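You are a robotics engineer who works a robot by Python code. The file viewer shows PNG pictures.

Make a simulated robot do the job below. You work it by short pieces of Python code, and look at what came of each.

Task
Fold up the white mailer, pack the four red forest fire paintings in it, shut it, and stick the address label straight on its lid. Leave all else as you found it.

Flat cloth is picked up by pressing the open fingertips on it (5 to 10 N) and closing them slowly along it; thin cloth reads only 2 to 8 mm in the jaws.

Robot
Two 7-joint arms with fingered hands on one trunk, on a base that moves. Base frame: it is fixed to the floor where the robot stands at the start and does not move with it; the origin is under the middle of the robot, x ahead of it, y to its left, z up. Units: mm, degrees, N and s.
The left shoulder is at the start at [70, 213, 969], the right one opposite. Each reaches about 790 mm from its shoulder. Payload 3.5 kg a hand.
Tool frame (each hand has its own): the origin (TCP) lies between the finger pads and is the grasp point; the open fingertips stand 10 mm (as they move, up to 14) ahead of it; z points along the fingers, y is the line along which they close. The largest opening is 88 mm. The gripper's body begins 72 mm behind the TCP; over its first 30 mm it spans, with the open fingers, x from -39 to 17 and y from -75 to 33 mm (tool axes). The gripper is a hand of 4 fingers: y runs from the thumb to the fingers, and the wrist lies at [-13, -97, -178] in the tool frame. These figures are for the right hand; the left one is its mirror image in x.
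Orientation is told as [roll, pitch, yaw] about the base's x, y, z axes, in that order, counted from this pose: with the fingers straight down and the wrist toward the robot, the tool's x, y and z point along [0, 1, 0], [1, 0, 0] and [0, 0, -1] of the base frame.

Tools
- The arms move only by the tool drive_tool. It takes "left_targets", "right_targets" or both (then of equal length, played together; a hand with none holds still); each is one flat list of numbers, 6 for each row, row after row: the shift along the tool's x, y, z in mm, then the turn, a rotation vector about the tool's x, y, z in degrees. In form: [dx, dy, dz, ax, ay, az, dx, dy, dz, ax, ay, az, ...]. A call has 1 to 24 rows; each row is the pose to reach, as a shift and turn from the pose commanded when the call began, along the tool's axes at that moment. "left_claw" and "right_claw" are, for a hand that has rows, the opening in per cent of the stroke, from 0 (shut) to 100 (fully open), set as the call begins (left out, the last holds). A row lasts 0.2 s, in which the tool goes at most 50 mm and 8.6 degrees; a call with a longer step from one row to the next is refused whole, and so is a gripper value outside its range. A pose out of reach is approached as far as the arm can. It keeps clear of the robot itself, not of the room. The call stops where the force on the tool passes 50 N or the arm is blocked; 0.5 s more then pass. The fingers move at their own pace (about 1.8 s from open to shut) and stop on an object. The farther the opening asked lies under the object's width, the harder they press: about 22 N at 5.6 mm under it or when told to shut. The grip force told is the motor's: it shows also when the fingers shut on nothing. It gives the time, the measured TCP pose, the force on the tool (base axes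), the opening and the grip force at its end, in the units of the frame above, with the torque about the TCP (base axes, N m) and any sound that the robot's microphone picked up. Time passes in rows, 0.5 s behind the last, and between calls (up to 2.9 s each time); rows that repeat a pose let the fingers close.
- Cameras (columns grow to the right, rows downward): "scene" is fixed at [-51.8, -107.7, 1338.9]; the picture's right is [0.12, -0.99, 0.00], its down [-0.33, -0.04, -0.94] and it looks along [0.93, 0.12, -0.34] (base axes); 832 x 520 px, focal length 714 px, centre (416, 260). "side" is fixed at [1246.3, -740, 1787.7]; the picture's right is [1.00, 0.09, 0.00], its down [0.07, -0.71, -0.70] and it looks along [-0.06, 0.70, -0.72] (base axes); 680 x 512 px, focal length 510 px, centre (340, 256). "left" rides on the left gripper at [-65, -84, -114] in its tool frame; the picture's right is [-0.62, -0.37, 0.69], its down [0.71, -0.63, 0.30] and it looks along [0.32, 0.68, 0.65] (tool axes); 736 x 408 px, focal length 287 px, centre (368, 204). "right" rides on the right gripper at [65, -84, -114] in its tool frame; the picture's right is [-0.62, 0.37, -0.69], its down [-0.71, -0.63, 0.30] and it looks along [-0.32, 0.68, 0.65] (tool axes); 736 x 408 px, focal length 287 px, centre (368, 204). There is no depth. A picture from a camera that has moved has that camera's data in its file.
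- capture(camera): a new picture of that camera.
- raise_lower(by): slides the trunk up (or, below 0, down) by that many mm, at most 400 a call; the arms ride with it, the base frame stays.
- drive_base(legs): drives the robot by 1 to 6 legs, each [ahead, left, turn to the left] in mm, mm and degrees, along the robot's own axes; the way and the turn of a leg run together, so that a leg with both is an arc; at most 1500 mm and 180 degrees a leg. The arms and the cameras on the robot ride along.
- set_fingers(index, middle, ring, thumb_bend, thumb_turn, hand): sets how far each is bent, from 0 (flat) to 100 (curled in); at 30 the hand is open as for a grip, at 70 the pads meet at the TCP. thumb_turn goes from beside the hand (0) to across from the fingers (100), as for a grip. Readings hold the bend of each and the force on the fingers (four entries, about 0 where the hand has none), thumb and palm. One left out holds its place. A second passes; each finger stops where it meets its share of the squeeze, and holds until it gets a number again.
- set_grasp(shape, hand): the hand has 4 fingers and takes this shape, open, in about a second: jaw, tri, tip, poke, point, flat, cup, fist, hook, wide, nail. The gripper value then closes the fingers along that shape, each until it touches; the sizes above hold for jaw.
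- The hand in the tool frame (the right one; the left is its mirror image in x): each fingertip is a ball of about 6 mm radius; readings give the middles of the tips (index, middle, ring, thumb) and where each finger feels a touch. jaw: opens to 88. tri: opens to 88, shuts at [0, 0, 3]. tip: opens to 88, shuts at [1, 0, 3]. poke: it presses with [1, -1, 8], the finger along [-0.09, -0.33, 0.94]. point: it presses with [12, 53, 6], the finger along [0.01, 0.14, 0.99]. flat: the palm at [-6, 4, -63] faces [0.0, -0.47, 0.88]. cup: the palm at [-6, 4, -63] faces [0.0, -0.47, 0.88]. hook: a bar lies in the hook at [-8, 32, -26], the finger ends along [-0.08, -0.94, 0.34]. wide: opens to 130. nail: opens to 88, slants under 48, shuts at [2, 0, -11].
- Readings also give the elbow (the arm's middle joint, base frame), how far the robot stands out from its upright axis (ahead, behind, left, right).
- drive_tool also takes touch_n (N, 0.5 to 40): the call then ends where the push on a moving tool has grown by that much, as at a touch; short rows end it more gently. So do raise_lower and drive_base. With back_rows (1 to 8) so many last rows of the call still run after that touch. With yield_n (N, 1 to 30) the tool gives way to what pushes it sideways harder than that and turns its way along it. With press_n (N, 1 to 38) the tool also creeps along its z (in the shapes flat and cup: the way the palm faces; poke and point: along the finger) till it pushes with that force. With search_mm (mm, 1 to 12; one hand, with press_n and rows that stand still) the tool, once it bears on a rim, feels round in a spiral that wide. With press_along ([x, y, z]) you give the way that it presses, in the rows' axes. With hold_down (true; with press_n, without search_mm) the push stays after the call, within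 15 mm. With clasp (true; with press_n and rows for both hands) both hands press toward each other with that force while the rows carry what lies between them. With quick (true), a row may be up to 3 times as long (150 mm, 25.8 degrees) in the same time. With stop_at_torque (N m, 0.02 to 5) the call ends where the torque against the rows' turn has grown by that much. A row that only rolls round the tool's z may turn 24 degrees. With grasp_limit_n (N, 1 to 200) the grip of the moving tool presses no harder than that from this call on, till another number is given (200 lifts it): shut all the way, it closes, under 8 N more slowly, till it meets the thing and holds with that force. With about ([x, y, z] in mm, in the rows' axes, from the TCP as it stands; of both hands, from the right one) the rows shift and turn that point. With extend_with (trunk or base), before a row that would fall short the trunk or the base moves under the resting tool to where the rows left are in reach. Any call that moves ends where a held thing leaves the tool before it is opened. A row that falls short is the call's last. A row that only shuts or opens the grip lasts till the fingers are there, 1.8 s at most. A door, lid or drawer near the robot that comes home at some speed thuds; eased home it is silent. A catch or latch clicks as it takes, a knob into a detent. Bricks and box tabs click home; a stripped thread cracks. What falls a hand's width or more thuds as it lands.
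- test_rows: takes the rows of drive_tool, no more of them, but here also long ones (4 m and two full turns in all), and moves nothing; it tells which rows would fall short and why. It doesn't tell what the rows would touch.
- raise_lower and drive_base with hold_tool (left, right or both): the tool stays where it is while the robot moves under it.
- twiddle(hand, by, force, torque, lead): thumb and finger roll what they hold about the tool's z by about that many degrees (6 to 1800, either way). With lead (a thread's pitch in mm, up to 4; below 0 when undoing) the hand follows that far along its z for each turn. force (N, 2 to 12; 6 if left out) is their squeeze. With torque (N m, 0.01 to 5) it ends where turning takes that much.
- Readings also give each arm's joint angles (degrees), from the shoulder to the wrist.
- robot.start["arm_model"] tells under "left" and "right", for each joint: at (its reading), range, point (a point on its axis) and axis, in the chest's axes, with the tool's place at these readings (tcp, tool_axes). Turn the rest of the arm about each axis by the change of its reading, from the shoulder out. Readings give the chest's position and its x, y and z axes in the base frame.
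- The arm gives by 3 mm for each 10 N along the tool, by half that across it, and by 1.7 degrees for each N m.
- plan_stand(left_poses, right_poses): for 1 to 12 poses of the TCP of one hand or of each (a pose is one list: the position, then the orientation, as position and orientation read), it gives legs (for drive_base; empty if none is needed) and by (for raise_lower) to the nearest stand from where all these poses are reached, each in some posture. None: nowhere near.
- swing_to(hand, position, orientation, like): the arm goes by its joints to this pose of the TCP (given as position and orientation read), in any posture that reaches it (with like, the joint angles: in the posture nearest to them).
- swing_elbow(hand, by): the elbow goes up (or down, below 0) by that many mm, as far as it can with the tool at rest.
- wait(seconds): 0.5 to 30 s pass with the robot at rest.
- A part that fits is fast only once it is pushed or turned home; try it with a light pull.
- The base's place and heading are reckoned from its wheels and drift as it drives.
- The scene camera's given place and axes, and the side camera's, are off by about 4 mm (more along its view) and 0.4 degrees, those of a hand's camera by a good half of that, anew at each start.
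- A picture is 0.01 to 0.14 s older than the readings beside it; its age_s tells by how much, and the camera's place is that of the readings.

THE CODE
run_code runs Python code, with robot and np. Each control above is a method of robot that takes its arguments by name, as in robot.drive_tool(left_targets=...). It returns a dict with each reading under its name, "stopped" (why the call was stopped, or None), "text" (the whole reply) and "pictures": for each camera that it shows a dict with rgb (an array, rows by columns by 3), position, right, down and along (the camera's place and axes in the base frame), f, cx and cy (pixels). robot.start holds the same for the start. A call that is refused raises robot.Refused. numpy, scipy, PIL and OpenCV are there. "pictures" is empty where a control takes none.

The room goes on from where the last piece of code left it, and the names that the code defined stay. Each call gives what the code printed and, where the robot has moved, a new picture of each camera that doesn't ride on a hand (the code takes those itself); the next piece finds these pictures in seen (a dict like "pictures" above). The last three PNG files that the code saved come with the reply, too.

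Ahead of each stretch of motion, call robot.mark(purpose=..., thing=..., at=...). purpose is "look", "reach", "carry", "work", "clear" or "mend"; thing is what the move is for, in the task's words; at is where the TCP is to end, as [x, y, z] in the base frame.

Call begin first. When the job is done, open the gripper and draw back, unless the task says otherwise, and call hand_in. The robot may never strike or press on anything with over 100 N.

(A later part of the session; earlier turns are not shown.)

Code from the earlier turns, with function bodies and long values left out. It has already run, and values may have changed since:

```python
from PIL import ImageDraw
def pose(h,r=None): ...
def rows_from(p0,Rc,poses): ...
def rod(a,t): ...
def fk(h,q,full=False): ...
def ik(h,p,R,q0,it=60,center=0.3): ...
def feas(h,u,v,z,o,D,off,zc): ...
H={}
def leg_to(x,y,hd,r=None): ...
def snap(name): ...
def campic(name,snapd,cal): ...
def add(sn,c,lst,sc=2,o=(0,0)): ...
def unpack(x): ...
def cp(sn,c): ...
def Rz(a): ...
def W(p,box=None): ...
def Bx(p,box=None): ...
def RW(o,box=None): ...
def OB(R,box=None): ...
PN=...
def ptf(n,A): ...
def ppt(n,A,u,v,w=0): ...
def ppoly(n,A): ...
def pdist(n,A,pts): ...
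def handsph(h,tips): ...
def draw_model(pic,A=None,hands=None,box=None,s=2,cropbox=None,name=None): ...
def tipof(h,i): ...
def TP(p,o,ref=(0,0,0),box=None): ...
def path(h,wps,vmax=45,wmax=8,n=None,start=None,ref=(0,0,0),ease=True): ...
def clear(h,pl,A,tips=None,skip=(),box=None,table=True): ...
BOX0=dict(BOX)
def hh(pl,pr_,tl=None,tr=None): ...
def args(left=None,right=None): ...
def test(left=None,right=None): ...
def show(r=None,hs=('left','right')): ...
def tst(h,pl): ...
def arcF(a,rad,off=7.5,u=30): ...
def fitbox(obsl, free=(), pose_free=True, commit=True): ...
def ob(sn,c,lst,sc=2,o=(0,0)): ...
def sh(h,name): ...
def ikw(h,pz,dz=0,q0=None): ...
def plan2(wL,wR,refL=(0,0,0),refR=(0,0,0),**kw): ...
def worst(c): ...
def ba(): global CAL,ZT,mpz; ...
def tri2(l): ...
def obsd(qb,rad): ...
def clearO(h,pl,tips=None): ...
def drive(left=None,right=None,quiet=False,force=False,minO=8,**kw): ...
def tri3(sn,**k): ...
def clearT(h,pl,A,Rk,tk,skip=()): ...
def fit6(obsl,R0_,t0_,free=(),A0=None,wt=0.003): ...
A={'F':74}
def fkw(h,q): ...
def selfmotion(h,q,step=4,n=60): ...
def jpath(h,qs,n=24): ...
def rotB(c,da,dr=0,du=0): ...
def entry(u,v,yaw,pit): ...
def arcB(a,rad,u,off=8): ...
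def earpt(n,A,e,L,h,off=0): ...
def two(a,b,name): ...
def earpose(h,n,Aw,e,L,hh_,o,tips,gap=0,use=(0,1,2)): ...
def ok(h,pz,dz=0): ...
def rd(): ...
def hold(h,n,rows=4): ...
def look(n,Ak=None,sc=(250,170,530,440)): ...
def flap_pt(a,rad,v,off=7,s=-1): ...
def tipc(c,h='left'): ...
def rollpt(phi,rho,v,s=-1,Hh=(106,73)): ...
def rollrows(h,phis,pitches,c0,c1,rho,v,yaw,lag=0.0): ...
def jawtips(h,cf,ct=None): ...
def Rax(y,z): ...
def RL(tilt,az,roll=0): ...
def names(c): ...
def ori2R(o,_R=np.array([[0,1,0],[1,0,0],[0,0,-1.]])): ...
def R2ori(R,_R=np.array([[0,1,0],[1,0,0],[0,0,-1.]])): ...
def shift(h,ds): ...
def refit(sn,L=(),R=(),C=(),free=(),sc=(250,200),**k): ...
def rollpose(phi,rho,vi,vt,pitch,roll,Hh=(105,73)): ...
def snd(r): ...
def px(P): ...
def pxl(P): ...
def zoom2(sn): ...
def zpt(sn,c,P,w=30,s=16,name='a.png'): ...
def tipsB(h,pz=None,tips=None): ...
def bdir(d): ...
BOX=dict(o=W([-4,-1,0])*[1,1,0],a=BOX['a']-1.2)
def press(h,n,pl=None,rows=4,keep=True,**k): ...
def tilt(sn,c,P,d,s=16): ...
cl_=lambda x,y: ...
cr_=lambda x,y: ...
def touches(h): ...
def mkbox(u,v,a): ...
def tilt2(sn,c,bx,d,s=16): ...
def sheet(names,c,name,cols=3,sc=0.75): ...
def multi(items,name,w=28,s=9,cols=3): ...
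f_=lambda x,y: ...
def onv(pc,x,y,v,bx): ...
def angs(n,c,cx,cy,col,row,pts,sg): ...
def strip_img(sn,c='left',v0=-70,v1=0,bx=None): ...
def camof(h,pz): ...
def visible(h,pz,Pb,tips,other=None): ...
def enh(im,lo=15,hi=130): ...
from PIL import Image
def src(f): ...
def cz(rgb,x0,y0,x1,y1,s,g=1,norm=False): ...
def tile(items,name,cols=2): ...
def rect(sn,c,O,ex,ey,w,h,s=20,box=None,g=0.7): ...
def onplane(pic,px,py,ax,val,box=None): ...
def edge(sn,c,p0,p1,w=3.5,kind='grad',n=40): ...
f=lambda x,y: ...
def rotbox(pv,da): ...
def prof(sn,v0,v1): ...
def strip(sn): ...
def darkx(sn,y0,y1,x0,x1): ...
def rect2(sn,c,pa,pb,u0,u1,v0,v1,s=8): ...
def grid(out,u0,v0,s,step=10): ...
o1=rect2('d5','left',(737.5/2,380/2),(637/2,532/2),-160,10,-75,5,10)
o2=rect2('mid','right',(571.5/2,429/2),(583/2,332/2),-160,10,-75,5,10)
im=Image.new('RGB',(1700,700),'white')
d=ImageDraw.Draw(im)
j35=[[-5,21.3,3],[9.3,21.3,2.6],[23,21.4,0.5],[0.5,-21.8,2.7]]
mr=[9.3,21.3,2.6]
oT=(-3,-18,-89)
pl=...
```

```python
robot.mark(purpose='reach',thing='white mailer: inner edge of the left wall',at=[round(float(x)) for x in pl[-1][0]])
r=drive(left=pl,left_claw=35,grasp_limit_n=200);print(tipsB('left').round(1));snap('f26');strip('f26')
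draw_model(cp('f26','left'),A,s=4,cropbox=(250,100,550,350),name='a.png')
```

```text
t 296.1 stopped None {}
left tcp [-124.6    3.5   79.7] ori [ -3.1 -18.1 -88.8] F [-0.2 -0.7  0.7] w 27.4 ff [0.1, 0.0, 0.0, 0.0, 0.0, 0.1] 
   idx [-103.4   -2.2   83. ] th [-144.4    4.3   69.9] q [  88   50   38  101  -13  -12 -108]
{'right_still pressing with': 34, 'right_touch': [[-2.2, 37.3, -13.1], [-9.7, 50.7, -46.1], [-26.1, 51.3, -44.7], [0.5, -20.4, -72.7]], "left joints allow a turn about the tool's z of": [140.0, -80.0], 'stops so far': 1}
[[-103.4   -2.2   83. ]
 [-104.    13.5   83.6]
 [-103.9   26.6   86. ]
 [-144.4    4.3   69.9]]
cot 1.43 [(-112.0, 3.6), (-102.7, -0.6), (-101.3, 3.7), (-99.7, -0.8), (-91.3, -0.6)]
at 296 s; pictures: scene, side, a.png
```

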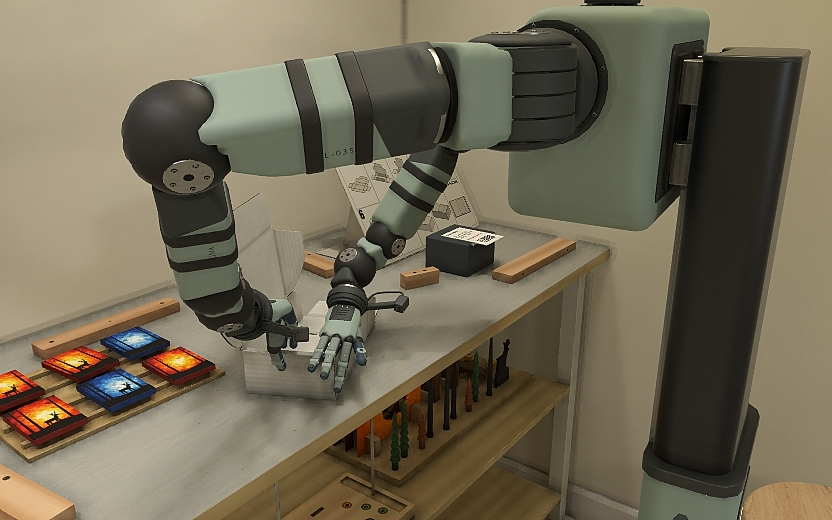

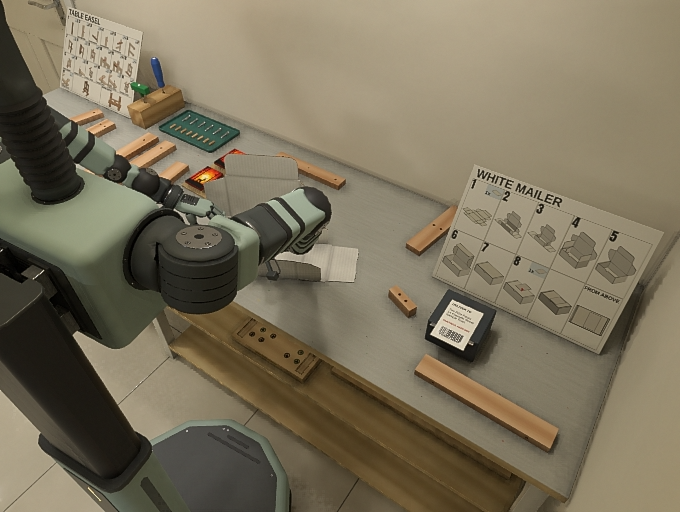

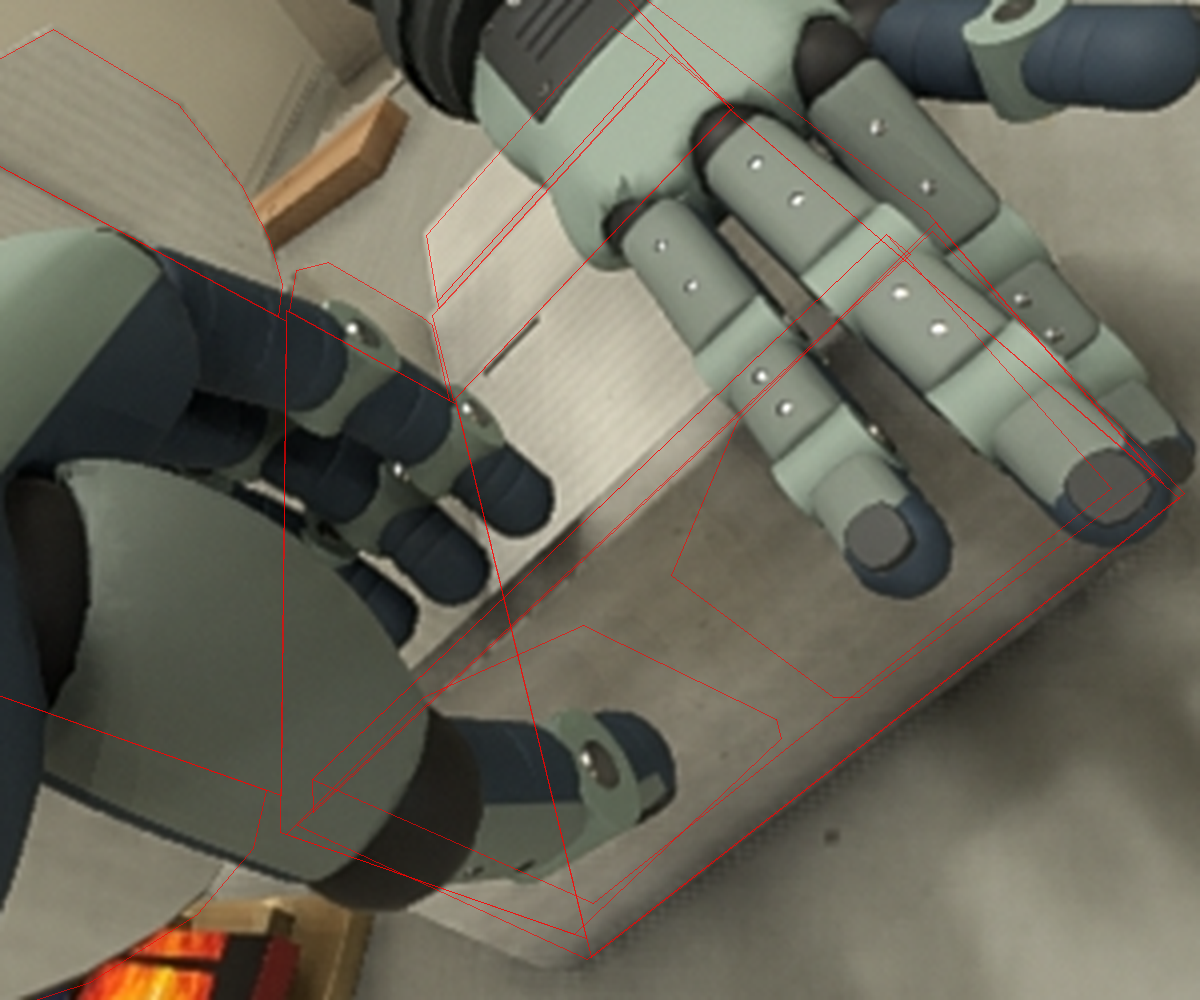

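```python
robot.mark(purpose='work',thing='white mailer: press the left wall down so that its tabs go in the slots',at=[round(float(x)) for x in W([-123,3,70])])
pl=shift('left',[(1.6,0,-2),(1.6,0,-4)]);pl+= [pl[-1]]*6
r=press('left',26,pl=pl,keep=True);show();print(snd(r));print(tipsB('left').round(1));snap('f27');strip('f27')
tile([cz(H[n]['left']['rgb'],330,150,470,300,6,0.7,True) for n in ('f26','f27')],'a.png',2)
```

```text
t 298.2 stopped None {'heard': 'click, click'}
left tcp [-117.     3.5   36. ] ori [ -3.  -18.6 -89.1] F [5.5 0.1 3.3] w 29.7 ff [1.2, 1.6, 1.9, 0.0, 0.1, 0.0] 
   idx [-95.8  -0.6  40.6] th [-136.8    4.3   26.1] q [  79   45   40   93  -19  -13 -108]
right tcp [-76.1 -64.7  11.2] ori [ -2.5 -22.5  92.3] F [-2.9 -0.4 33.9] w 39.4 ff [1.2, 6.1, 25.5, 0.1, 1.5, 0.0] 
   idx [-117.5  -68.8   24.5] th [-104.2 -101.9   64.9] q [  74    3   30   60  -30  -39 -106]
{'left_mean force': [3.91, -0.03, 2.59], 'left_still pressing with': 26, 'left_touch': [[-4.8, 17.6, 1.8], [8.6, 17.5, 1.6], [23.3, 18.0, -0.8], None], 'right_mean force': [-1.79, -0.82, 33.83], 'right_still pressing with': 34, 'right_touch': [[-1.4, 39.0, -13.3], [-8.3, 51.0, -46.1], [-26.5, 52.3, -44.4], [1.3, -20.1, -72.9]], "left joints allow a turn about the tool's z of": [140.0, -90.0], 'heard': 'click, click', 'stops so far': 1}
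SOUND: ['heard: click, click']
None
[[ -95.8   -0.6   40.6]
 [ -95.5   12.9   38.3]
 [ -96.3   26.4   42.6]
 [-136.8    4.3   26.1]]
cot 2.61 [(-114.0, 2.3), (-102.4, 1.7), (-96.0, -6.0), (-94.1, 4.9)]
at 298 s; pictures: scene, side, a.png
```

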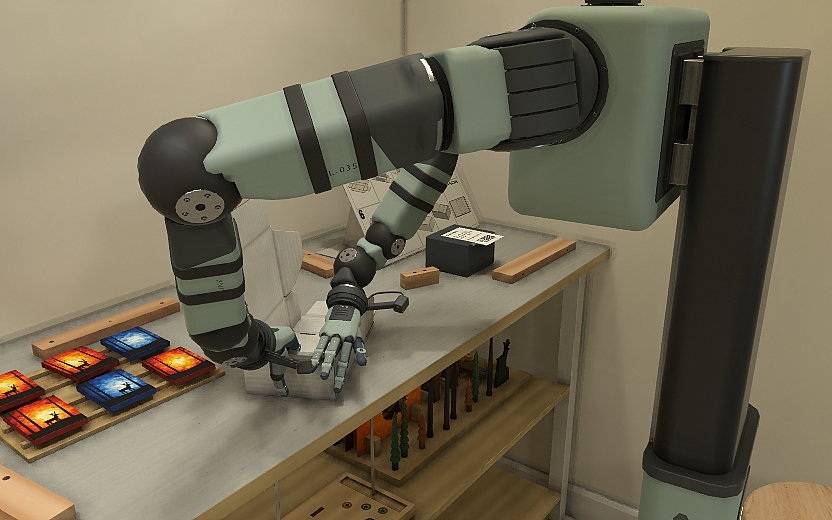

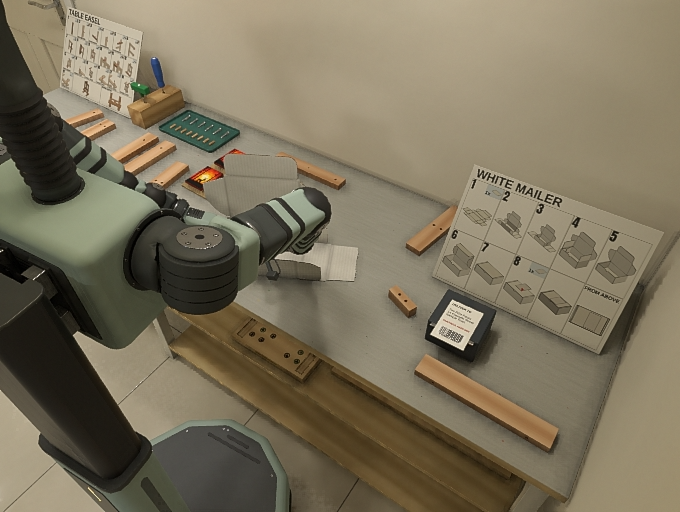

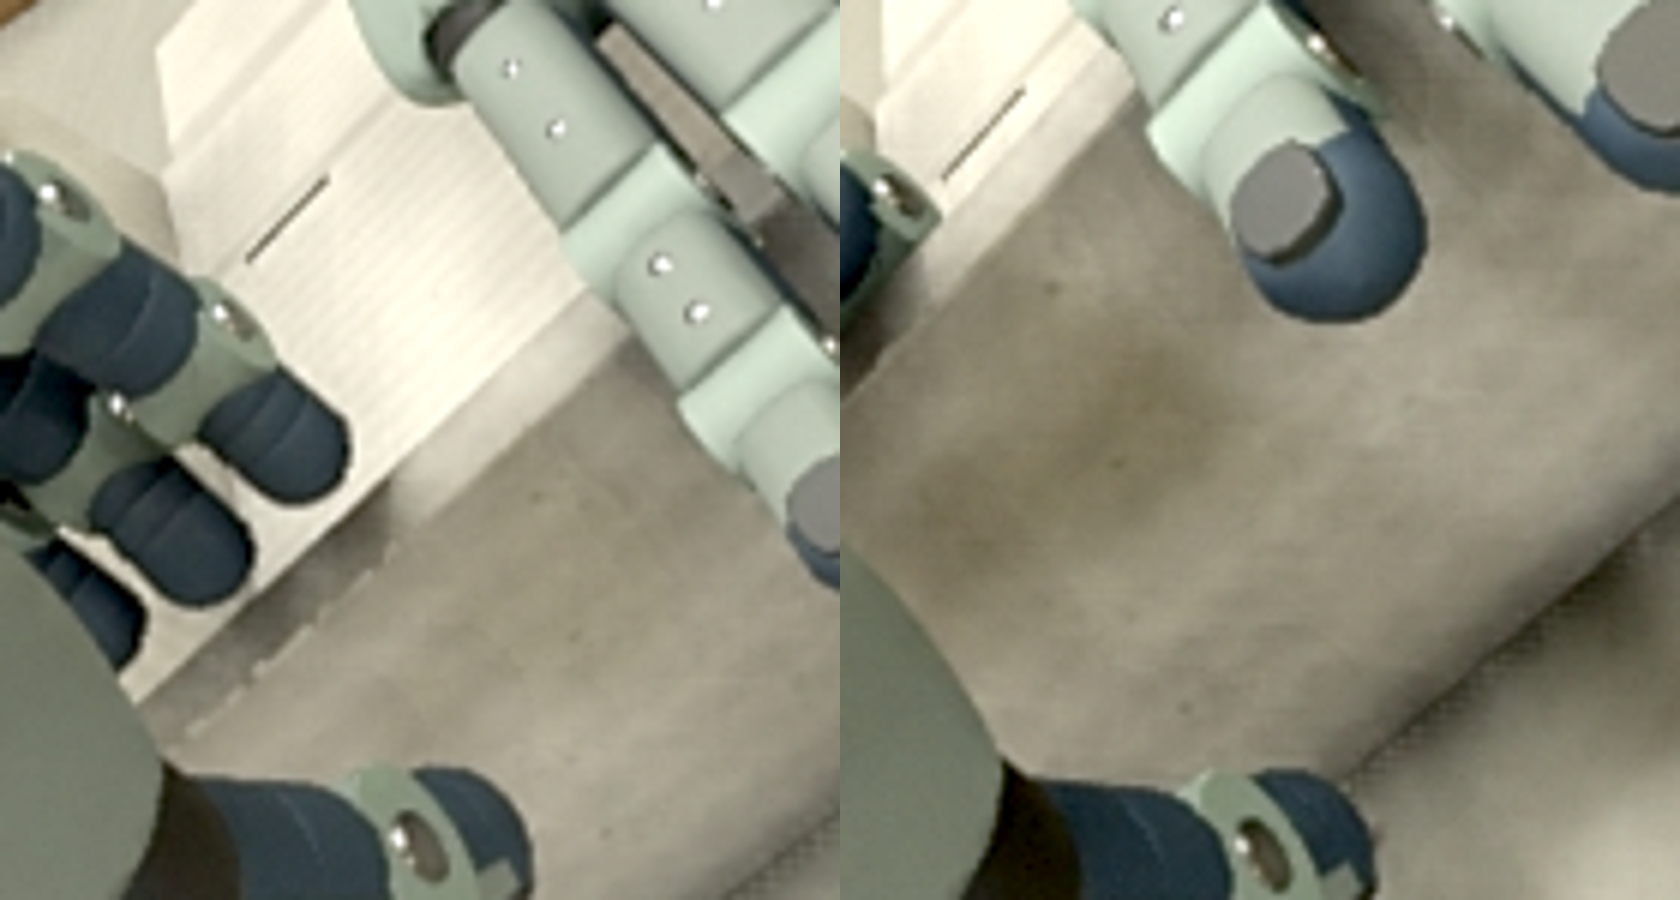

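```python
sn=snap('g0')
show()
print(BOX, BOX0)
print(A)
import inspect
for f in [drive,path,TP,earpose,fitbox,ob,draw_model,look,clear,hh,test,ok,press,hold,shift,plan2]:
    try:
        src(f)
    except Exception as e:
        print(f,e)
```

```text
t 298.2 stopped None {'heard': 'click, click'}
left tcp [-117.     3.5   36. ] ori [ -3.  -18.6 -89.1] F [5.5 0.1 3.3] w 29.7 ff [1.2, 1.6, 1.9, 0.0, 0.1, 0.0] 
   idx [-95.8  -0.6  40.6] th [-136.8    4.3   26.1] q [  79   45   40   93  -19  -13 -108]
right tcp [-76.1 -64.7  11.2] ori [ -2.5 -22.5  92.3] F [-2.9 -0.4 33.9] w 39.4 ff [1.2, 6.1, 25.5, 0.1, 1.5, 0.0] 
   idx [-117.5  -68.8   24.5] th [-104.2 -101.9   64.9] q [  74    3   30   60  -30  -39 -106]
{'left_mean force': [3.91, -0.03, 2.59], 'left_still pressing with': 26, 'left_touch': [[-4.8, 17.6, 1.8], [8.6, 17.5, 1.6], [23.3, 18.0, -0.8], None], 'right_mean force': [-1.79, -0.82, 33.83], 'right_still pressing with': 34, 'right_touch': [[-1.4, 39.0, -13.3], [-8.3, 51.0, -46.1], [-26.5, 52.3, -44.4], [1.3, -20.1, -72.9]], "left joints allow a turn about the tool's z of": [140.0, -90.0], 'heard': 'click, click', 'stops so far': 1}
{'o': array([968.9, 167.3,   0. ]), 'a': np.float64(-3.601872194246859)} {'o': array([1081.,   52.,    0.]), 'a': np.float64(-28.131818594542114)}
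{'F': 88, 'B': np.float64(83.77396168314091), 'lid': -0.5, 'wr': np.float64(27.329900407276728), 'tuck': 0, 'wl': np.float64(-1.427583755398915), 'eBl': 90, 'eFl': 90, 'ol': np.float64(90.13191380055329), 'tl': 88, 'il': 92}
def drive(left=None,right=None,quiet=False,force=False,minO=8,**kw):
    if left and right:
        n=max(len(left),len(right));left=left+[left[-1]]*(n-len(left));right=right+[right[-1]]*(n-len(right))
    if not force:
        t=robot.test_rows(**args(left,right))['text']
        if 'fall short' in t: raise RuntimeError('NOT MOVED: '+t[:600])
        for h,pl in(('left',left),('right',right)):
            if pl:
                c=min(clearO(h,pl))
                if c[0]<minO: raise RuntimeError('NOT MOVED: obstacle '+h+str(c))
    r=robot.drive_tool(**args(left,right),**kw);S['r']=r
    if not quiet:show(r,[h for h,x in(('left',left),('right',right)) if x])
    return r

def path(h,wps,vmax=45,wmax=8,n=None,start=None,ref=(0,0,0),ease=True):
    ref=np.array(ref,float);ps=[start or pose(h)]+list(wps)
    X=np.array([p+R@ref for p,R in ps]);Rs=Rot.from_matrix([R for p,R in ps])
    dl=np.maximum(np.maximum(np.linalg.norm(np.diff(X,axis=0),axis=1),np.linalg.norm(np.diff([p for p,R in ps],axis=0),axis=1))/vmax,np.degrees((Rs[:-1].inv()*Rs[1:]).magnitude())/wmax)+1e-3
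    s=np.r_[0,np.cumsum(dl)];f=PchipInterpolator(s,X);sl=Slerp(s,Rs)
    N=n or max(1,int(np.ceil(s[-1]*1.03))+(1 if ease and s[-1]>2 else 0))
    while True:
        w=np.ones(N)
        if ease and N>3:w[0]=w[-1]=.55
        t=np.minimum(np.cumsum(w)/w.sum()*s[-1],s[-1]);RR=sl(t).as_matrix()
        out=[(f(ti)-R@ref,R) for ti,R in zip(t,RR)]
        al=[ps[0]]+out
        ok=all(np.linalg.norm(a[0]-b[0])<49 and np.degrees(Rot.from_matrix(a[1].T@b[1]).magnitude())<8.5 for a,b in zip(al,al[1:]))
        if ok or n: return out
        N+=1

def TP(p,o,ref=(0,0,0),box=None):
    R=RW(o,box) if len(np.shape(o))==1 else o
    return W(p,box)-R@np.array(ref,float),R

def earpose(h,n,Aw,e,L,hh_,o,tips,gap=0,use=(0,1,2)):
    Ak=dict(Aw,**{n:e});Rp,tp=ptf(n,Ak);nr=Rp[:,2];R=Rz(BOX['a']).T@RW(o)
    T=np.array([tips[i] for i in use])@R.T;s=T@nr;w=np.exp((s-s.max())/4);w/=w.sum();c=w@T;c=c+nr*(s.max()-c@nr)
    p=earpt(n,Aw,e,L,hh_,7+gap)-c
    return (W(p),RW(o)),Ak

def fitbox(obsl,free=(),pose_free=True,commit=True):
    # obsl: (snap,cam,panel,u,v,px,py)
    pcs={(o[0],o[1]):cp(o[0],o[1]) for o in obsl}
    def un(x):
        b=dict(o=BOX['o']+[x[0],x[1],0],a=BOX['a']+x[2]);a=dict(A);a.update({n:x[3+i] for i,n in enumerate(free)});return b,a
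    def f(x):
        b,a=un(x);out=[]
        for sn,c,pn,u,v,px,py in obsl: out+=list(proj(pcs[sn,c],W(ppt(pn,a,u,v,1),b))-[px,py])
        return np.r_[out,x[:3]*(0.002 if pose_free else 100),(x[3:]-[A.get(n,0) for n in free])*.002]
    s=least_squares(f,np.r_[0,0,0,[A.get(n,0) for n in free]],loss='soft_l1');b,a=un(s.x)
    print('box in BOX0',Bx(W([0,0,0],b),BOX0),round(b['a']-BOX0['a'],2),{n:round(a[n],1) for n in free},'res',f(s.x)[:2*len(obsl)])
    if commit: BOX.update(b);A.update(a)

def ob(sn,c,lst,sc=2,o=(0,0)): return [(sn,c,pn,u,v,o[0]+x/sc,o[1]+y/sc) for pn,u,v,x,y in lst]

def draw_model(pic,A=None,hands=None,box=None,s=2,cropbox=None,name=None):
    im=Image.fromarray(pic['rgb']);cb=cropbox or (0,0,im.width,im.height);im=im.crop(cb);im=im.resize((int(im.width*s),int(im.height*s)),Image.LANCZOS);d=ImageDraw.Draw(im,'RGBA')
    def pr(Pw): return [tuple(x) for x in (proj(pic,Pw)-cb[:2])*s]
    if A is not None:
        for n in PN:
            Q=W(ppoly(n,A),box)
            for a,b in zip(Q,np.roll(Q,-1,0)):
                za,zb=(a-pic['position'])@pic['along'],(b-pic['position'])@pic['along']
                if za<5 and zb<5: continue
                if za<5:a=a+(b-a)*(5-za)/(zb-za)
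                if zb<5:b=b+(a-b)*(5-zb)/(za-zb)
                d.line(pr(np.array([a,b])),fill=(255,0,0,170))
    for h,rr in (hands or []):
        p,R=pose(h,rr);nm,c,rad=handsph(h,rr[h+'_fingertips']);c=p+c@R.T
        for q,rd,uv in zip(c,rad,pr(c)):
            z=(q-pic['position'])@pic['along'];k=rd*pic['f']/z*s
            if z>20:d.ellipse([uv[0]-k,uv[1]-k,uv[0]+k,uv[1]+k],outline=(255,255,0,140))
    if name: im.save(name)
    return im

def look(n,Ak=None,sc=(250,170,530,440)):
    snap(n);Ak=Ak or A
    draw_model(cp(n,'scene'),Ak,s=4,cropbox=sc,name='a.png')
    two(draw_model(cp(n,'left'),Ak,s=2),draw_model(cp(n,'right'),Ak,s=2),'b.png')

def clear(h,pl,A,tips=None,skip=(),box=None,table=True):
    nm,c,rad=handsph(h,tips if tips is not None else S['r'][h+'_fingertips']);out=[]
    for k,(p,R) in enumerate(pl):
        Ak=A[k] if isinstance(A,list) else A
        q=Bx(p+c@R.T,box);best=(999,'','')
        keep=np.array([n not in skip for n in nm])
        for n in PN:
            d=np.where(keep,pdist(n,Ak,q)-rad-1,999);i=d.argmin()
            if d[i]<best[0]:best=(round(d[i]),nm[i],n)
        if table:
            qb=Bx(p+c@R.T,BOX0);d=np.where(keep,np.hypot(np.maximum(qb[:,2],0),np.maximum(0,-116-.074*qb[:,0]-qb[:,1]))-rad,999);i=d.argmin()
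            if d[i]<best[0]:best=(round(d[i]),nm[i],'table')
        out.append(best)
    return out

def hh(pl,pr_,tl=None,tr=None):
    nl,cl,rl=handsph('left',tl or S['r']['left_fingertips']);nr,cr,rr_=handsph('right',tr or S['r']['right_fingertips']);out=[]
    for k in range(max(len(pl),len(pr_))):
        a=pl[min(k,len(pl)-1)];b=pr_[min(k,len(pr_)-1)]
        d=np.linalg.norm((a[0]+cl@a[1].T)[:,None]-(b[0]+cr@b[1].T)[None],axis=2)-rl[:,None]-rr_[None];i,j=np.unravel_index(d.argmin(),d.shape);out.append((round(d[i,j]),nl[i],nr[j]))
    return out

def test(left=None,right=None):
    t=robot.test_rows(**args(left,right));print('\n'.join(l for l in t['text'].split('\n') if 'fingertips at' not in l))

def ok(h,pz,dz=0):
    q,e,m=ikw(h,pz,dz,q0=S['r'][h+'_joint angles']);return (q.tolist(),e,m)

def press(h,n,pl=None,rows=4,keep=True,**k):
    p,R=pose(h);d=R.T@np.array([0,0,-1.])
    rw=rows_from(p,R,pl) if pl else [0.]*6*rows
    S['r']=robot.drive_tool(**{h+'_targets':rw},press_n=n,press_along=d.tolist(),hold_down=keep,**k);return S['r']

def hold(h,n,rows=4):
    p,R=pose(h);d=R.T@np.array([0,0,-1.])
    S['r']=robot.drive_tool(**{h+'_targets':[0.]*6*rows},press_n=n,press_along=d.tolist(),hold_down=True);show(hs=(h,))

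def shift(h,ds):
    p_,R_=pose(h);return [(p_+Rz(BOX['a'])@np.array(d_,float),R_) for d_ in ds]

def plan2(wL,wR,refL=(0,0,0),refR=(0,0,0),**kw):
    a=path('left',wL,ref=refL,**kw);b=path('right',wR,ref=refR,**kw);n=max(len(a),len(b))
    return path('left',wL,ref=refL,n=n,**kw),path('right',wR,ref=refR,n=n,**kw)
at 298 s; pictures: none, as the robot has not moved
```

```python
a=draw_model(cp('g0','scene'),None,s=6,cropbox=(205,290,400,430));b=draw_model(cp('g0','side'),None,s=6,cropbox=(185,145,380,295))
two(a,b,'a.png')
two(draw_model(cp('g0','left'),None,s=2),draw_model(cp('g0','right'),None,s=2),'b.png')
Image.fromarray(cp('g0','side')['rgb']).resize((1360,1024),Image.LANCZOS).save('c.png')
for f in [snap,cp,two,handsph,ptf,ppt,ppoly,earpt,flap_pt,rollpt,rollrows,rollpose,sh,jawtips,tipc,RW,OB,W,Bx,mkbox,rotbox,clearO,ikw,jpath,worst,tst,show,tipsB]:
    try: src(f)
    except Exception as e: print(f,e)
```

```text
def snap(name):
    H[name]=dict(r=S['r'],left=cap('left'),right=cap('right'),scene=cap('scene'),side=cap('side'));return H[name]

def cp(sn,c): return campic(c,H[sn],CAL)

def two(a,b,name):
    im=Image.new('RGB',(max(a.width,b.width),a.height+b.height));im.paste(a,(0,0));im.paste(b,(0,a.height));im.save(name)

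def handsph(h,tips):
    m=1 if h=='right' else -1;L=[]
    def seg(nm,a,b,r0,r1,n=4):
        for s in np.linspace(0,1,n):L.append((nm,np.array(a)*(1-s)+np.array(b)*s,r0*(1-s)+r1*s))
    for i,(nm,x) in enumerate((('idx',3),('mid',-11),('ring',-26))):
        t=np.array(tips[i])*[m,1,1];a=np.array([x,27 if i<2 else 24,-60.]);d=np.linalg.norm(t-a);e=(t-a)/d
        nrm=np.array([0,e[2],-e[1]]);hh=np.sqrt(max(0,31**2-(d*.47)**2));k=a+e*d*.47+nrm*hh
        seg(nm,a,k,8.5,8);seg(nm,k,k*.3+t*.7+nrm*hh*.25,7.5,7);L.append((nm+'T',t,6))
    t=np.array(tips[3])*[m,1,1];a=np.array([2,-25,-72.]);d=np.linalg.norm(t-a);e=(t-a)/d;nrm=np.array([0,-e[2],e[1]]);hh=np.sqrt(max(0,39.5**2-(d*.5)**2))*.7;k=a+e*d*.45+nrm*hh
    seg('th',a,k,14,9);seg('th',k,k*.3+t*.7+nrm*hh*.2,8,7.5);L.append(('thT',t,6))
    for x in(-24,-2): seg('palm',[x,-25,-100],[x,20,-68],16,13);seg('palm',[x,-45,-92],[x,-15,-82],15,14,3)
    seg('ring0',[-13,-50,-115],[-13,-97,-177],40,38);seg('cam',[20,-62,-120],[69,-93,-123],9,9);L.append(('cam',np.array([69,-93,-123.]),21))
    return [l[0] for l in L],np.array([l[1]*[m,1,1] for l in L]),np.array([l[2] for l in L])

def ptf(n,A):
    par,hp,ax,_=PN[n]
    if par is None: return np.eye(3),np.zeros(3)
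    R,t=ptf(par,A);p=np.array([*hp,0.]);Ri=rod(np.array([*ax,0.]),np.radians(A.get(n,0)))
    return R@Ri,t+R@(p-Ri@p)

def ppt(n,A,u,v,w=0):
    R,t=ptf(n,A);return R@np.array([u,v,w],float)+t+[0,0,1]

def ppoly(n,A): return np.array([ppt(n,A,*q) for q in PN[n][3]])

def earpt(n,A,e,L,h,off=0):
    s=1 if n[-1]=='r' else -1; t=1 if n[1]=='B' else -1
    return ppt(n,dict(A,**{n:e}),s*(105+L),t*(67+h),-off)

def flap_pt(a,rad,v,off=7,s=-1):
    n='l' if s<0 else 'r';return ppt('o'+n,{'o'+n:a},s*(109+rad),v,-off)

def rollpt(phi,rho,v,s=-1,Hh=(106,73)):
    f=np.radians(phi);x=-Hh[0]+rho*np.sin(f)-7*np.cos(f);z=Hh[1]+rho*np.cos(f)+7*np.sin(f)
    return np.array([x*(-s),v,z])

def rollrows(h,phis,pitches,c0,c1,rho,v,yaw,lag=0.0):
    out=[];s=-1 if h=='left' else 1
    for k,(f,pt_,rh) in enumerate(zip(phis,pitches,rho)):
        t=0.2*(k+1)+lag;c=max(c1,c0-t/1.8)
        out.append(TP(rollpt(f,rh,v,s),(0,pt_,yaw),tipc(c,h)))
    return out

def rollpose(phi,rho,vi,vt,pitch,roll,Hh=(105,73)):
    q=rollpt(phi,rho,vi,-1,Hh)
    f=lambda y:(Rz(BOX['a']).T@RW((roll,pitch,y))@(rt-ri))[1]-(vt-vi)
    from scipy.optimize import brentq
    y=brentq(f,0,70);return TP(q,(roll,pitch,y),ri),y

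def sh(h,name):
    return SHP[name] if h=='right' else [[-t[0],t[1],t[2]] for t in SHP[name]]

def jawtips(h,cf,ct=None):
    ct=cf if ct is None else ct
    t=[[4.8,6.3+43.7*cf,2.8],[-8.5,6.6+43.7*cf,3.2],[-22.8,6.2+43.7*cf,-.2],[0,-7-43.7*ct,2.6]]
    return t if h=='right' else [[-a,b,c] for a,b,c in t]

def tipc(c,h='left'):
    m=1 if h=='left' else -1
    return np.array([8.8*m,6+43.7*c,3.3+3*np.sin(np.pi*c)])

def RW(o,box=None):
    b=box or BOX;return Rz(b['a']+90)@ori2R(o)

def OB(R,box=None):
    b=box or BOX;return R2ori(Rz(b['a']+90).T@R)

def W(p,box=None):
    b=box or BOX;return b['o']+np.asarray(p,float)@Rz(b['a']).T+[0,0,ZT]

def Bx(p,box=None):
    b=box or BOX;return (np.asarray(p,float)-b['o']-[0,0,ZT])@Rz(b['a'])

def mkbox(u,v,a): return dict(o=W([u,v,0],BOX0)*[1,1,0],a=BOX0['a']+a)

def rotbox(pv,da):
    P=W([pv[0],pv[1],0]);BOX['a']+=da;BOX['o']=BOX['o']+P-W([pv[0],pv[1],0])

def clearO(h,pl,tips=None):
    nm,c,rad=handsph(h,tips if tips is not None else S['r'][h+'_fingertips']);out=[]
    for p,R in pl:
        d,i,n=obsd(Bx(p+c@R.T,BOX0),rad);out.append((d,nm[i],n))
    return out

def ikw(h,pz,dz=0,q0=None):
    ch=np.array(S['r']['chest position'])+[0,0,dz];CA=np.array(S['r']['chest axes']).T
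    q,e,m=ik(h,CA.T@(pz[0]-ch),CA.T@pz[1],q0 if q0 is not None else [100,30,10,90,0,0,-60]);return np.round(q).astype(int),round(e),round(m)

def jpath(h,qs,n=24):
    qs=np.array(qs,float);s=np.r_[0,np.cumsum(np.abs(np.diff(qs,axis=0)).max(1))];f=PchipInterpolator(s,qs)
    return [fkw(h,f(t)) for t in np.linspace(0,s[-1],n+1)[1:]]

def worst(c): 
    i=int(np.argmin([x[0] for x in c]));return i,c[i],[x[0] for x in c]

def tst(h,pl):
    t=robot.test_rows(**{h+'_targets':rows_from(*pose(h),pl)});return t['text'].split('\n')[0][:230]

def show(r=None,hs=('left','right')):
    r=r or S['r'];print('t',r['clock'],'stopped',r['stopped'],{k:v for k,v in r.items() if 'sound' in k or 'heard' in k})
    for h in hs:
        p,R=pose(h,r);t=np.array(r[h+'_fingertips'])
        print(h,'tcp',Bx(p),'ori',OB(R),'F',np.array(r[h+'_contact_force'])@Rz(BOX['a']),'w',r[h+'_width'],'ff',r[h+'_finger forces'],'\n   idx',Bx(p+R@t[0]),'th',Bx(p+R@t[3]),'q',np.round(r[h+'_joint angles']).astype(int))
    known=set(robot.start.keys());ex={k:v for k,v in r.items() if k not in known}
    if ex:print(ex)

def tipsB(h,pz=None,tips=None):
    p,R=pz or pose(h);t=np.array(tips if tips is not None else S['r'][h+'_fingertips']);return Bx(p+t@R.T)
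at 298 s; pictures: a.png, b.png, c.png
```

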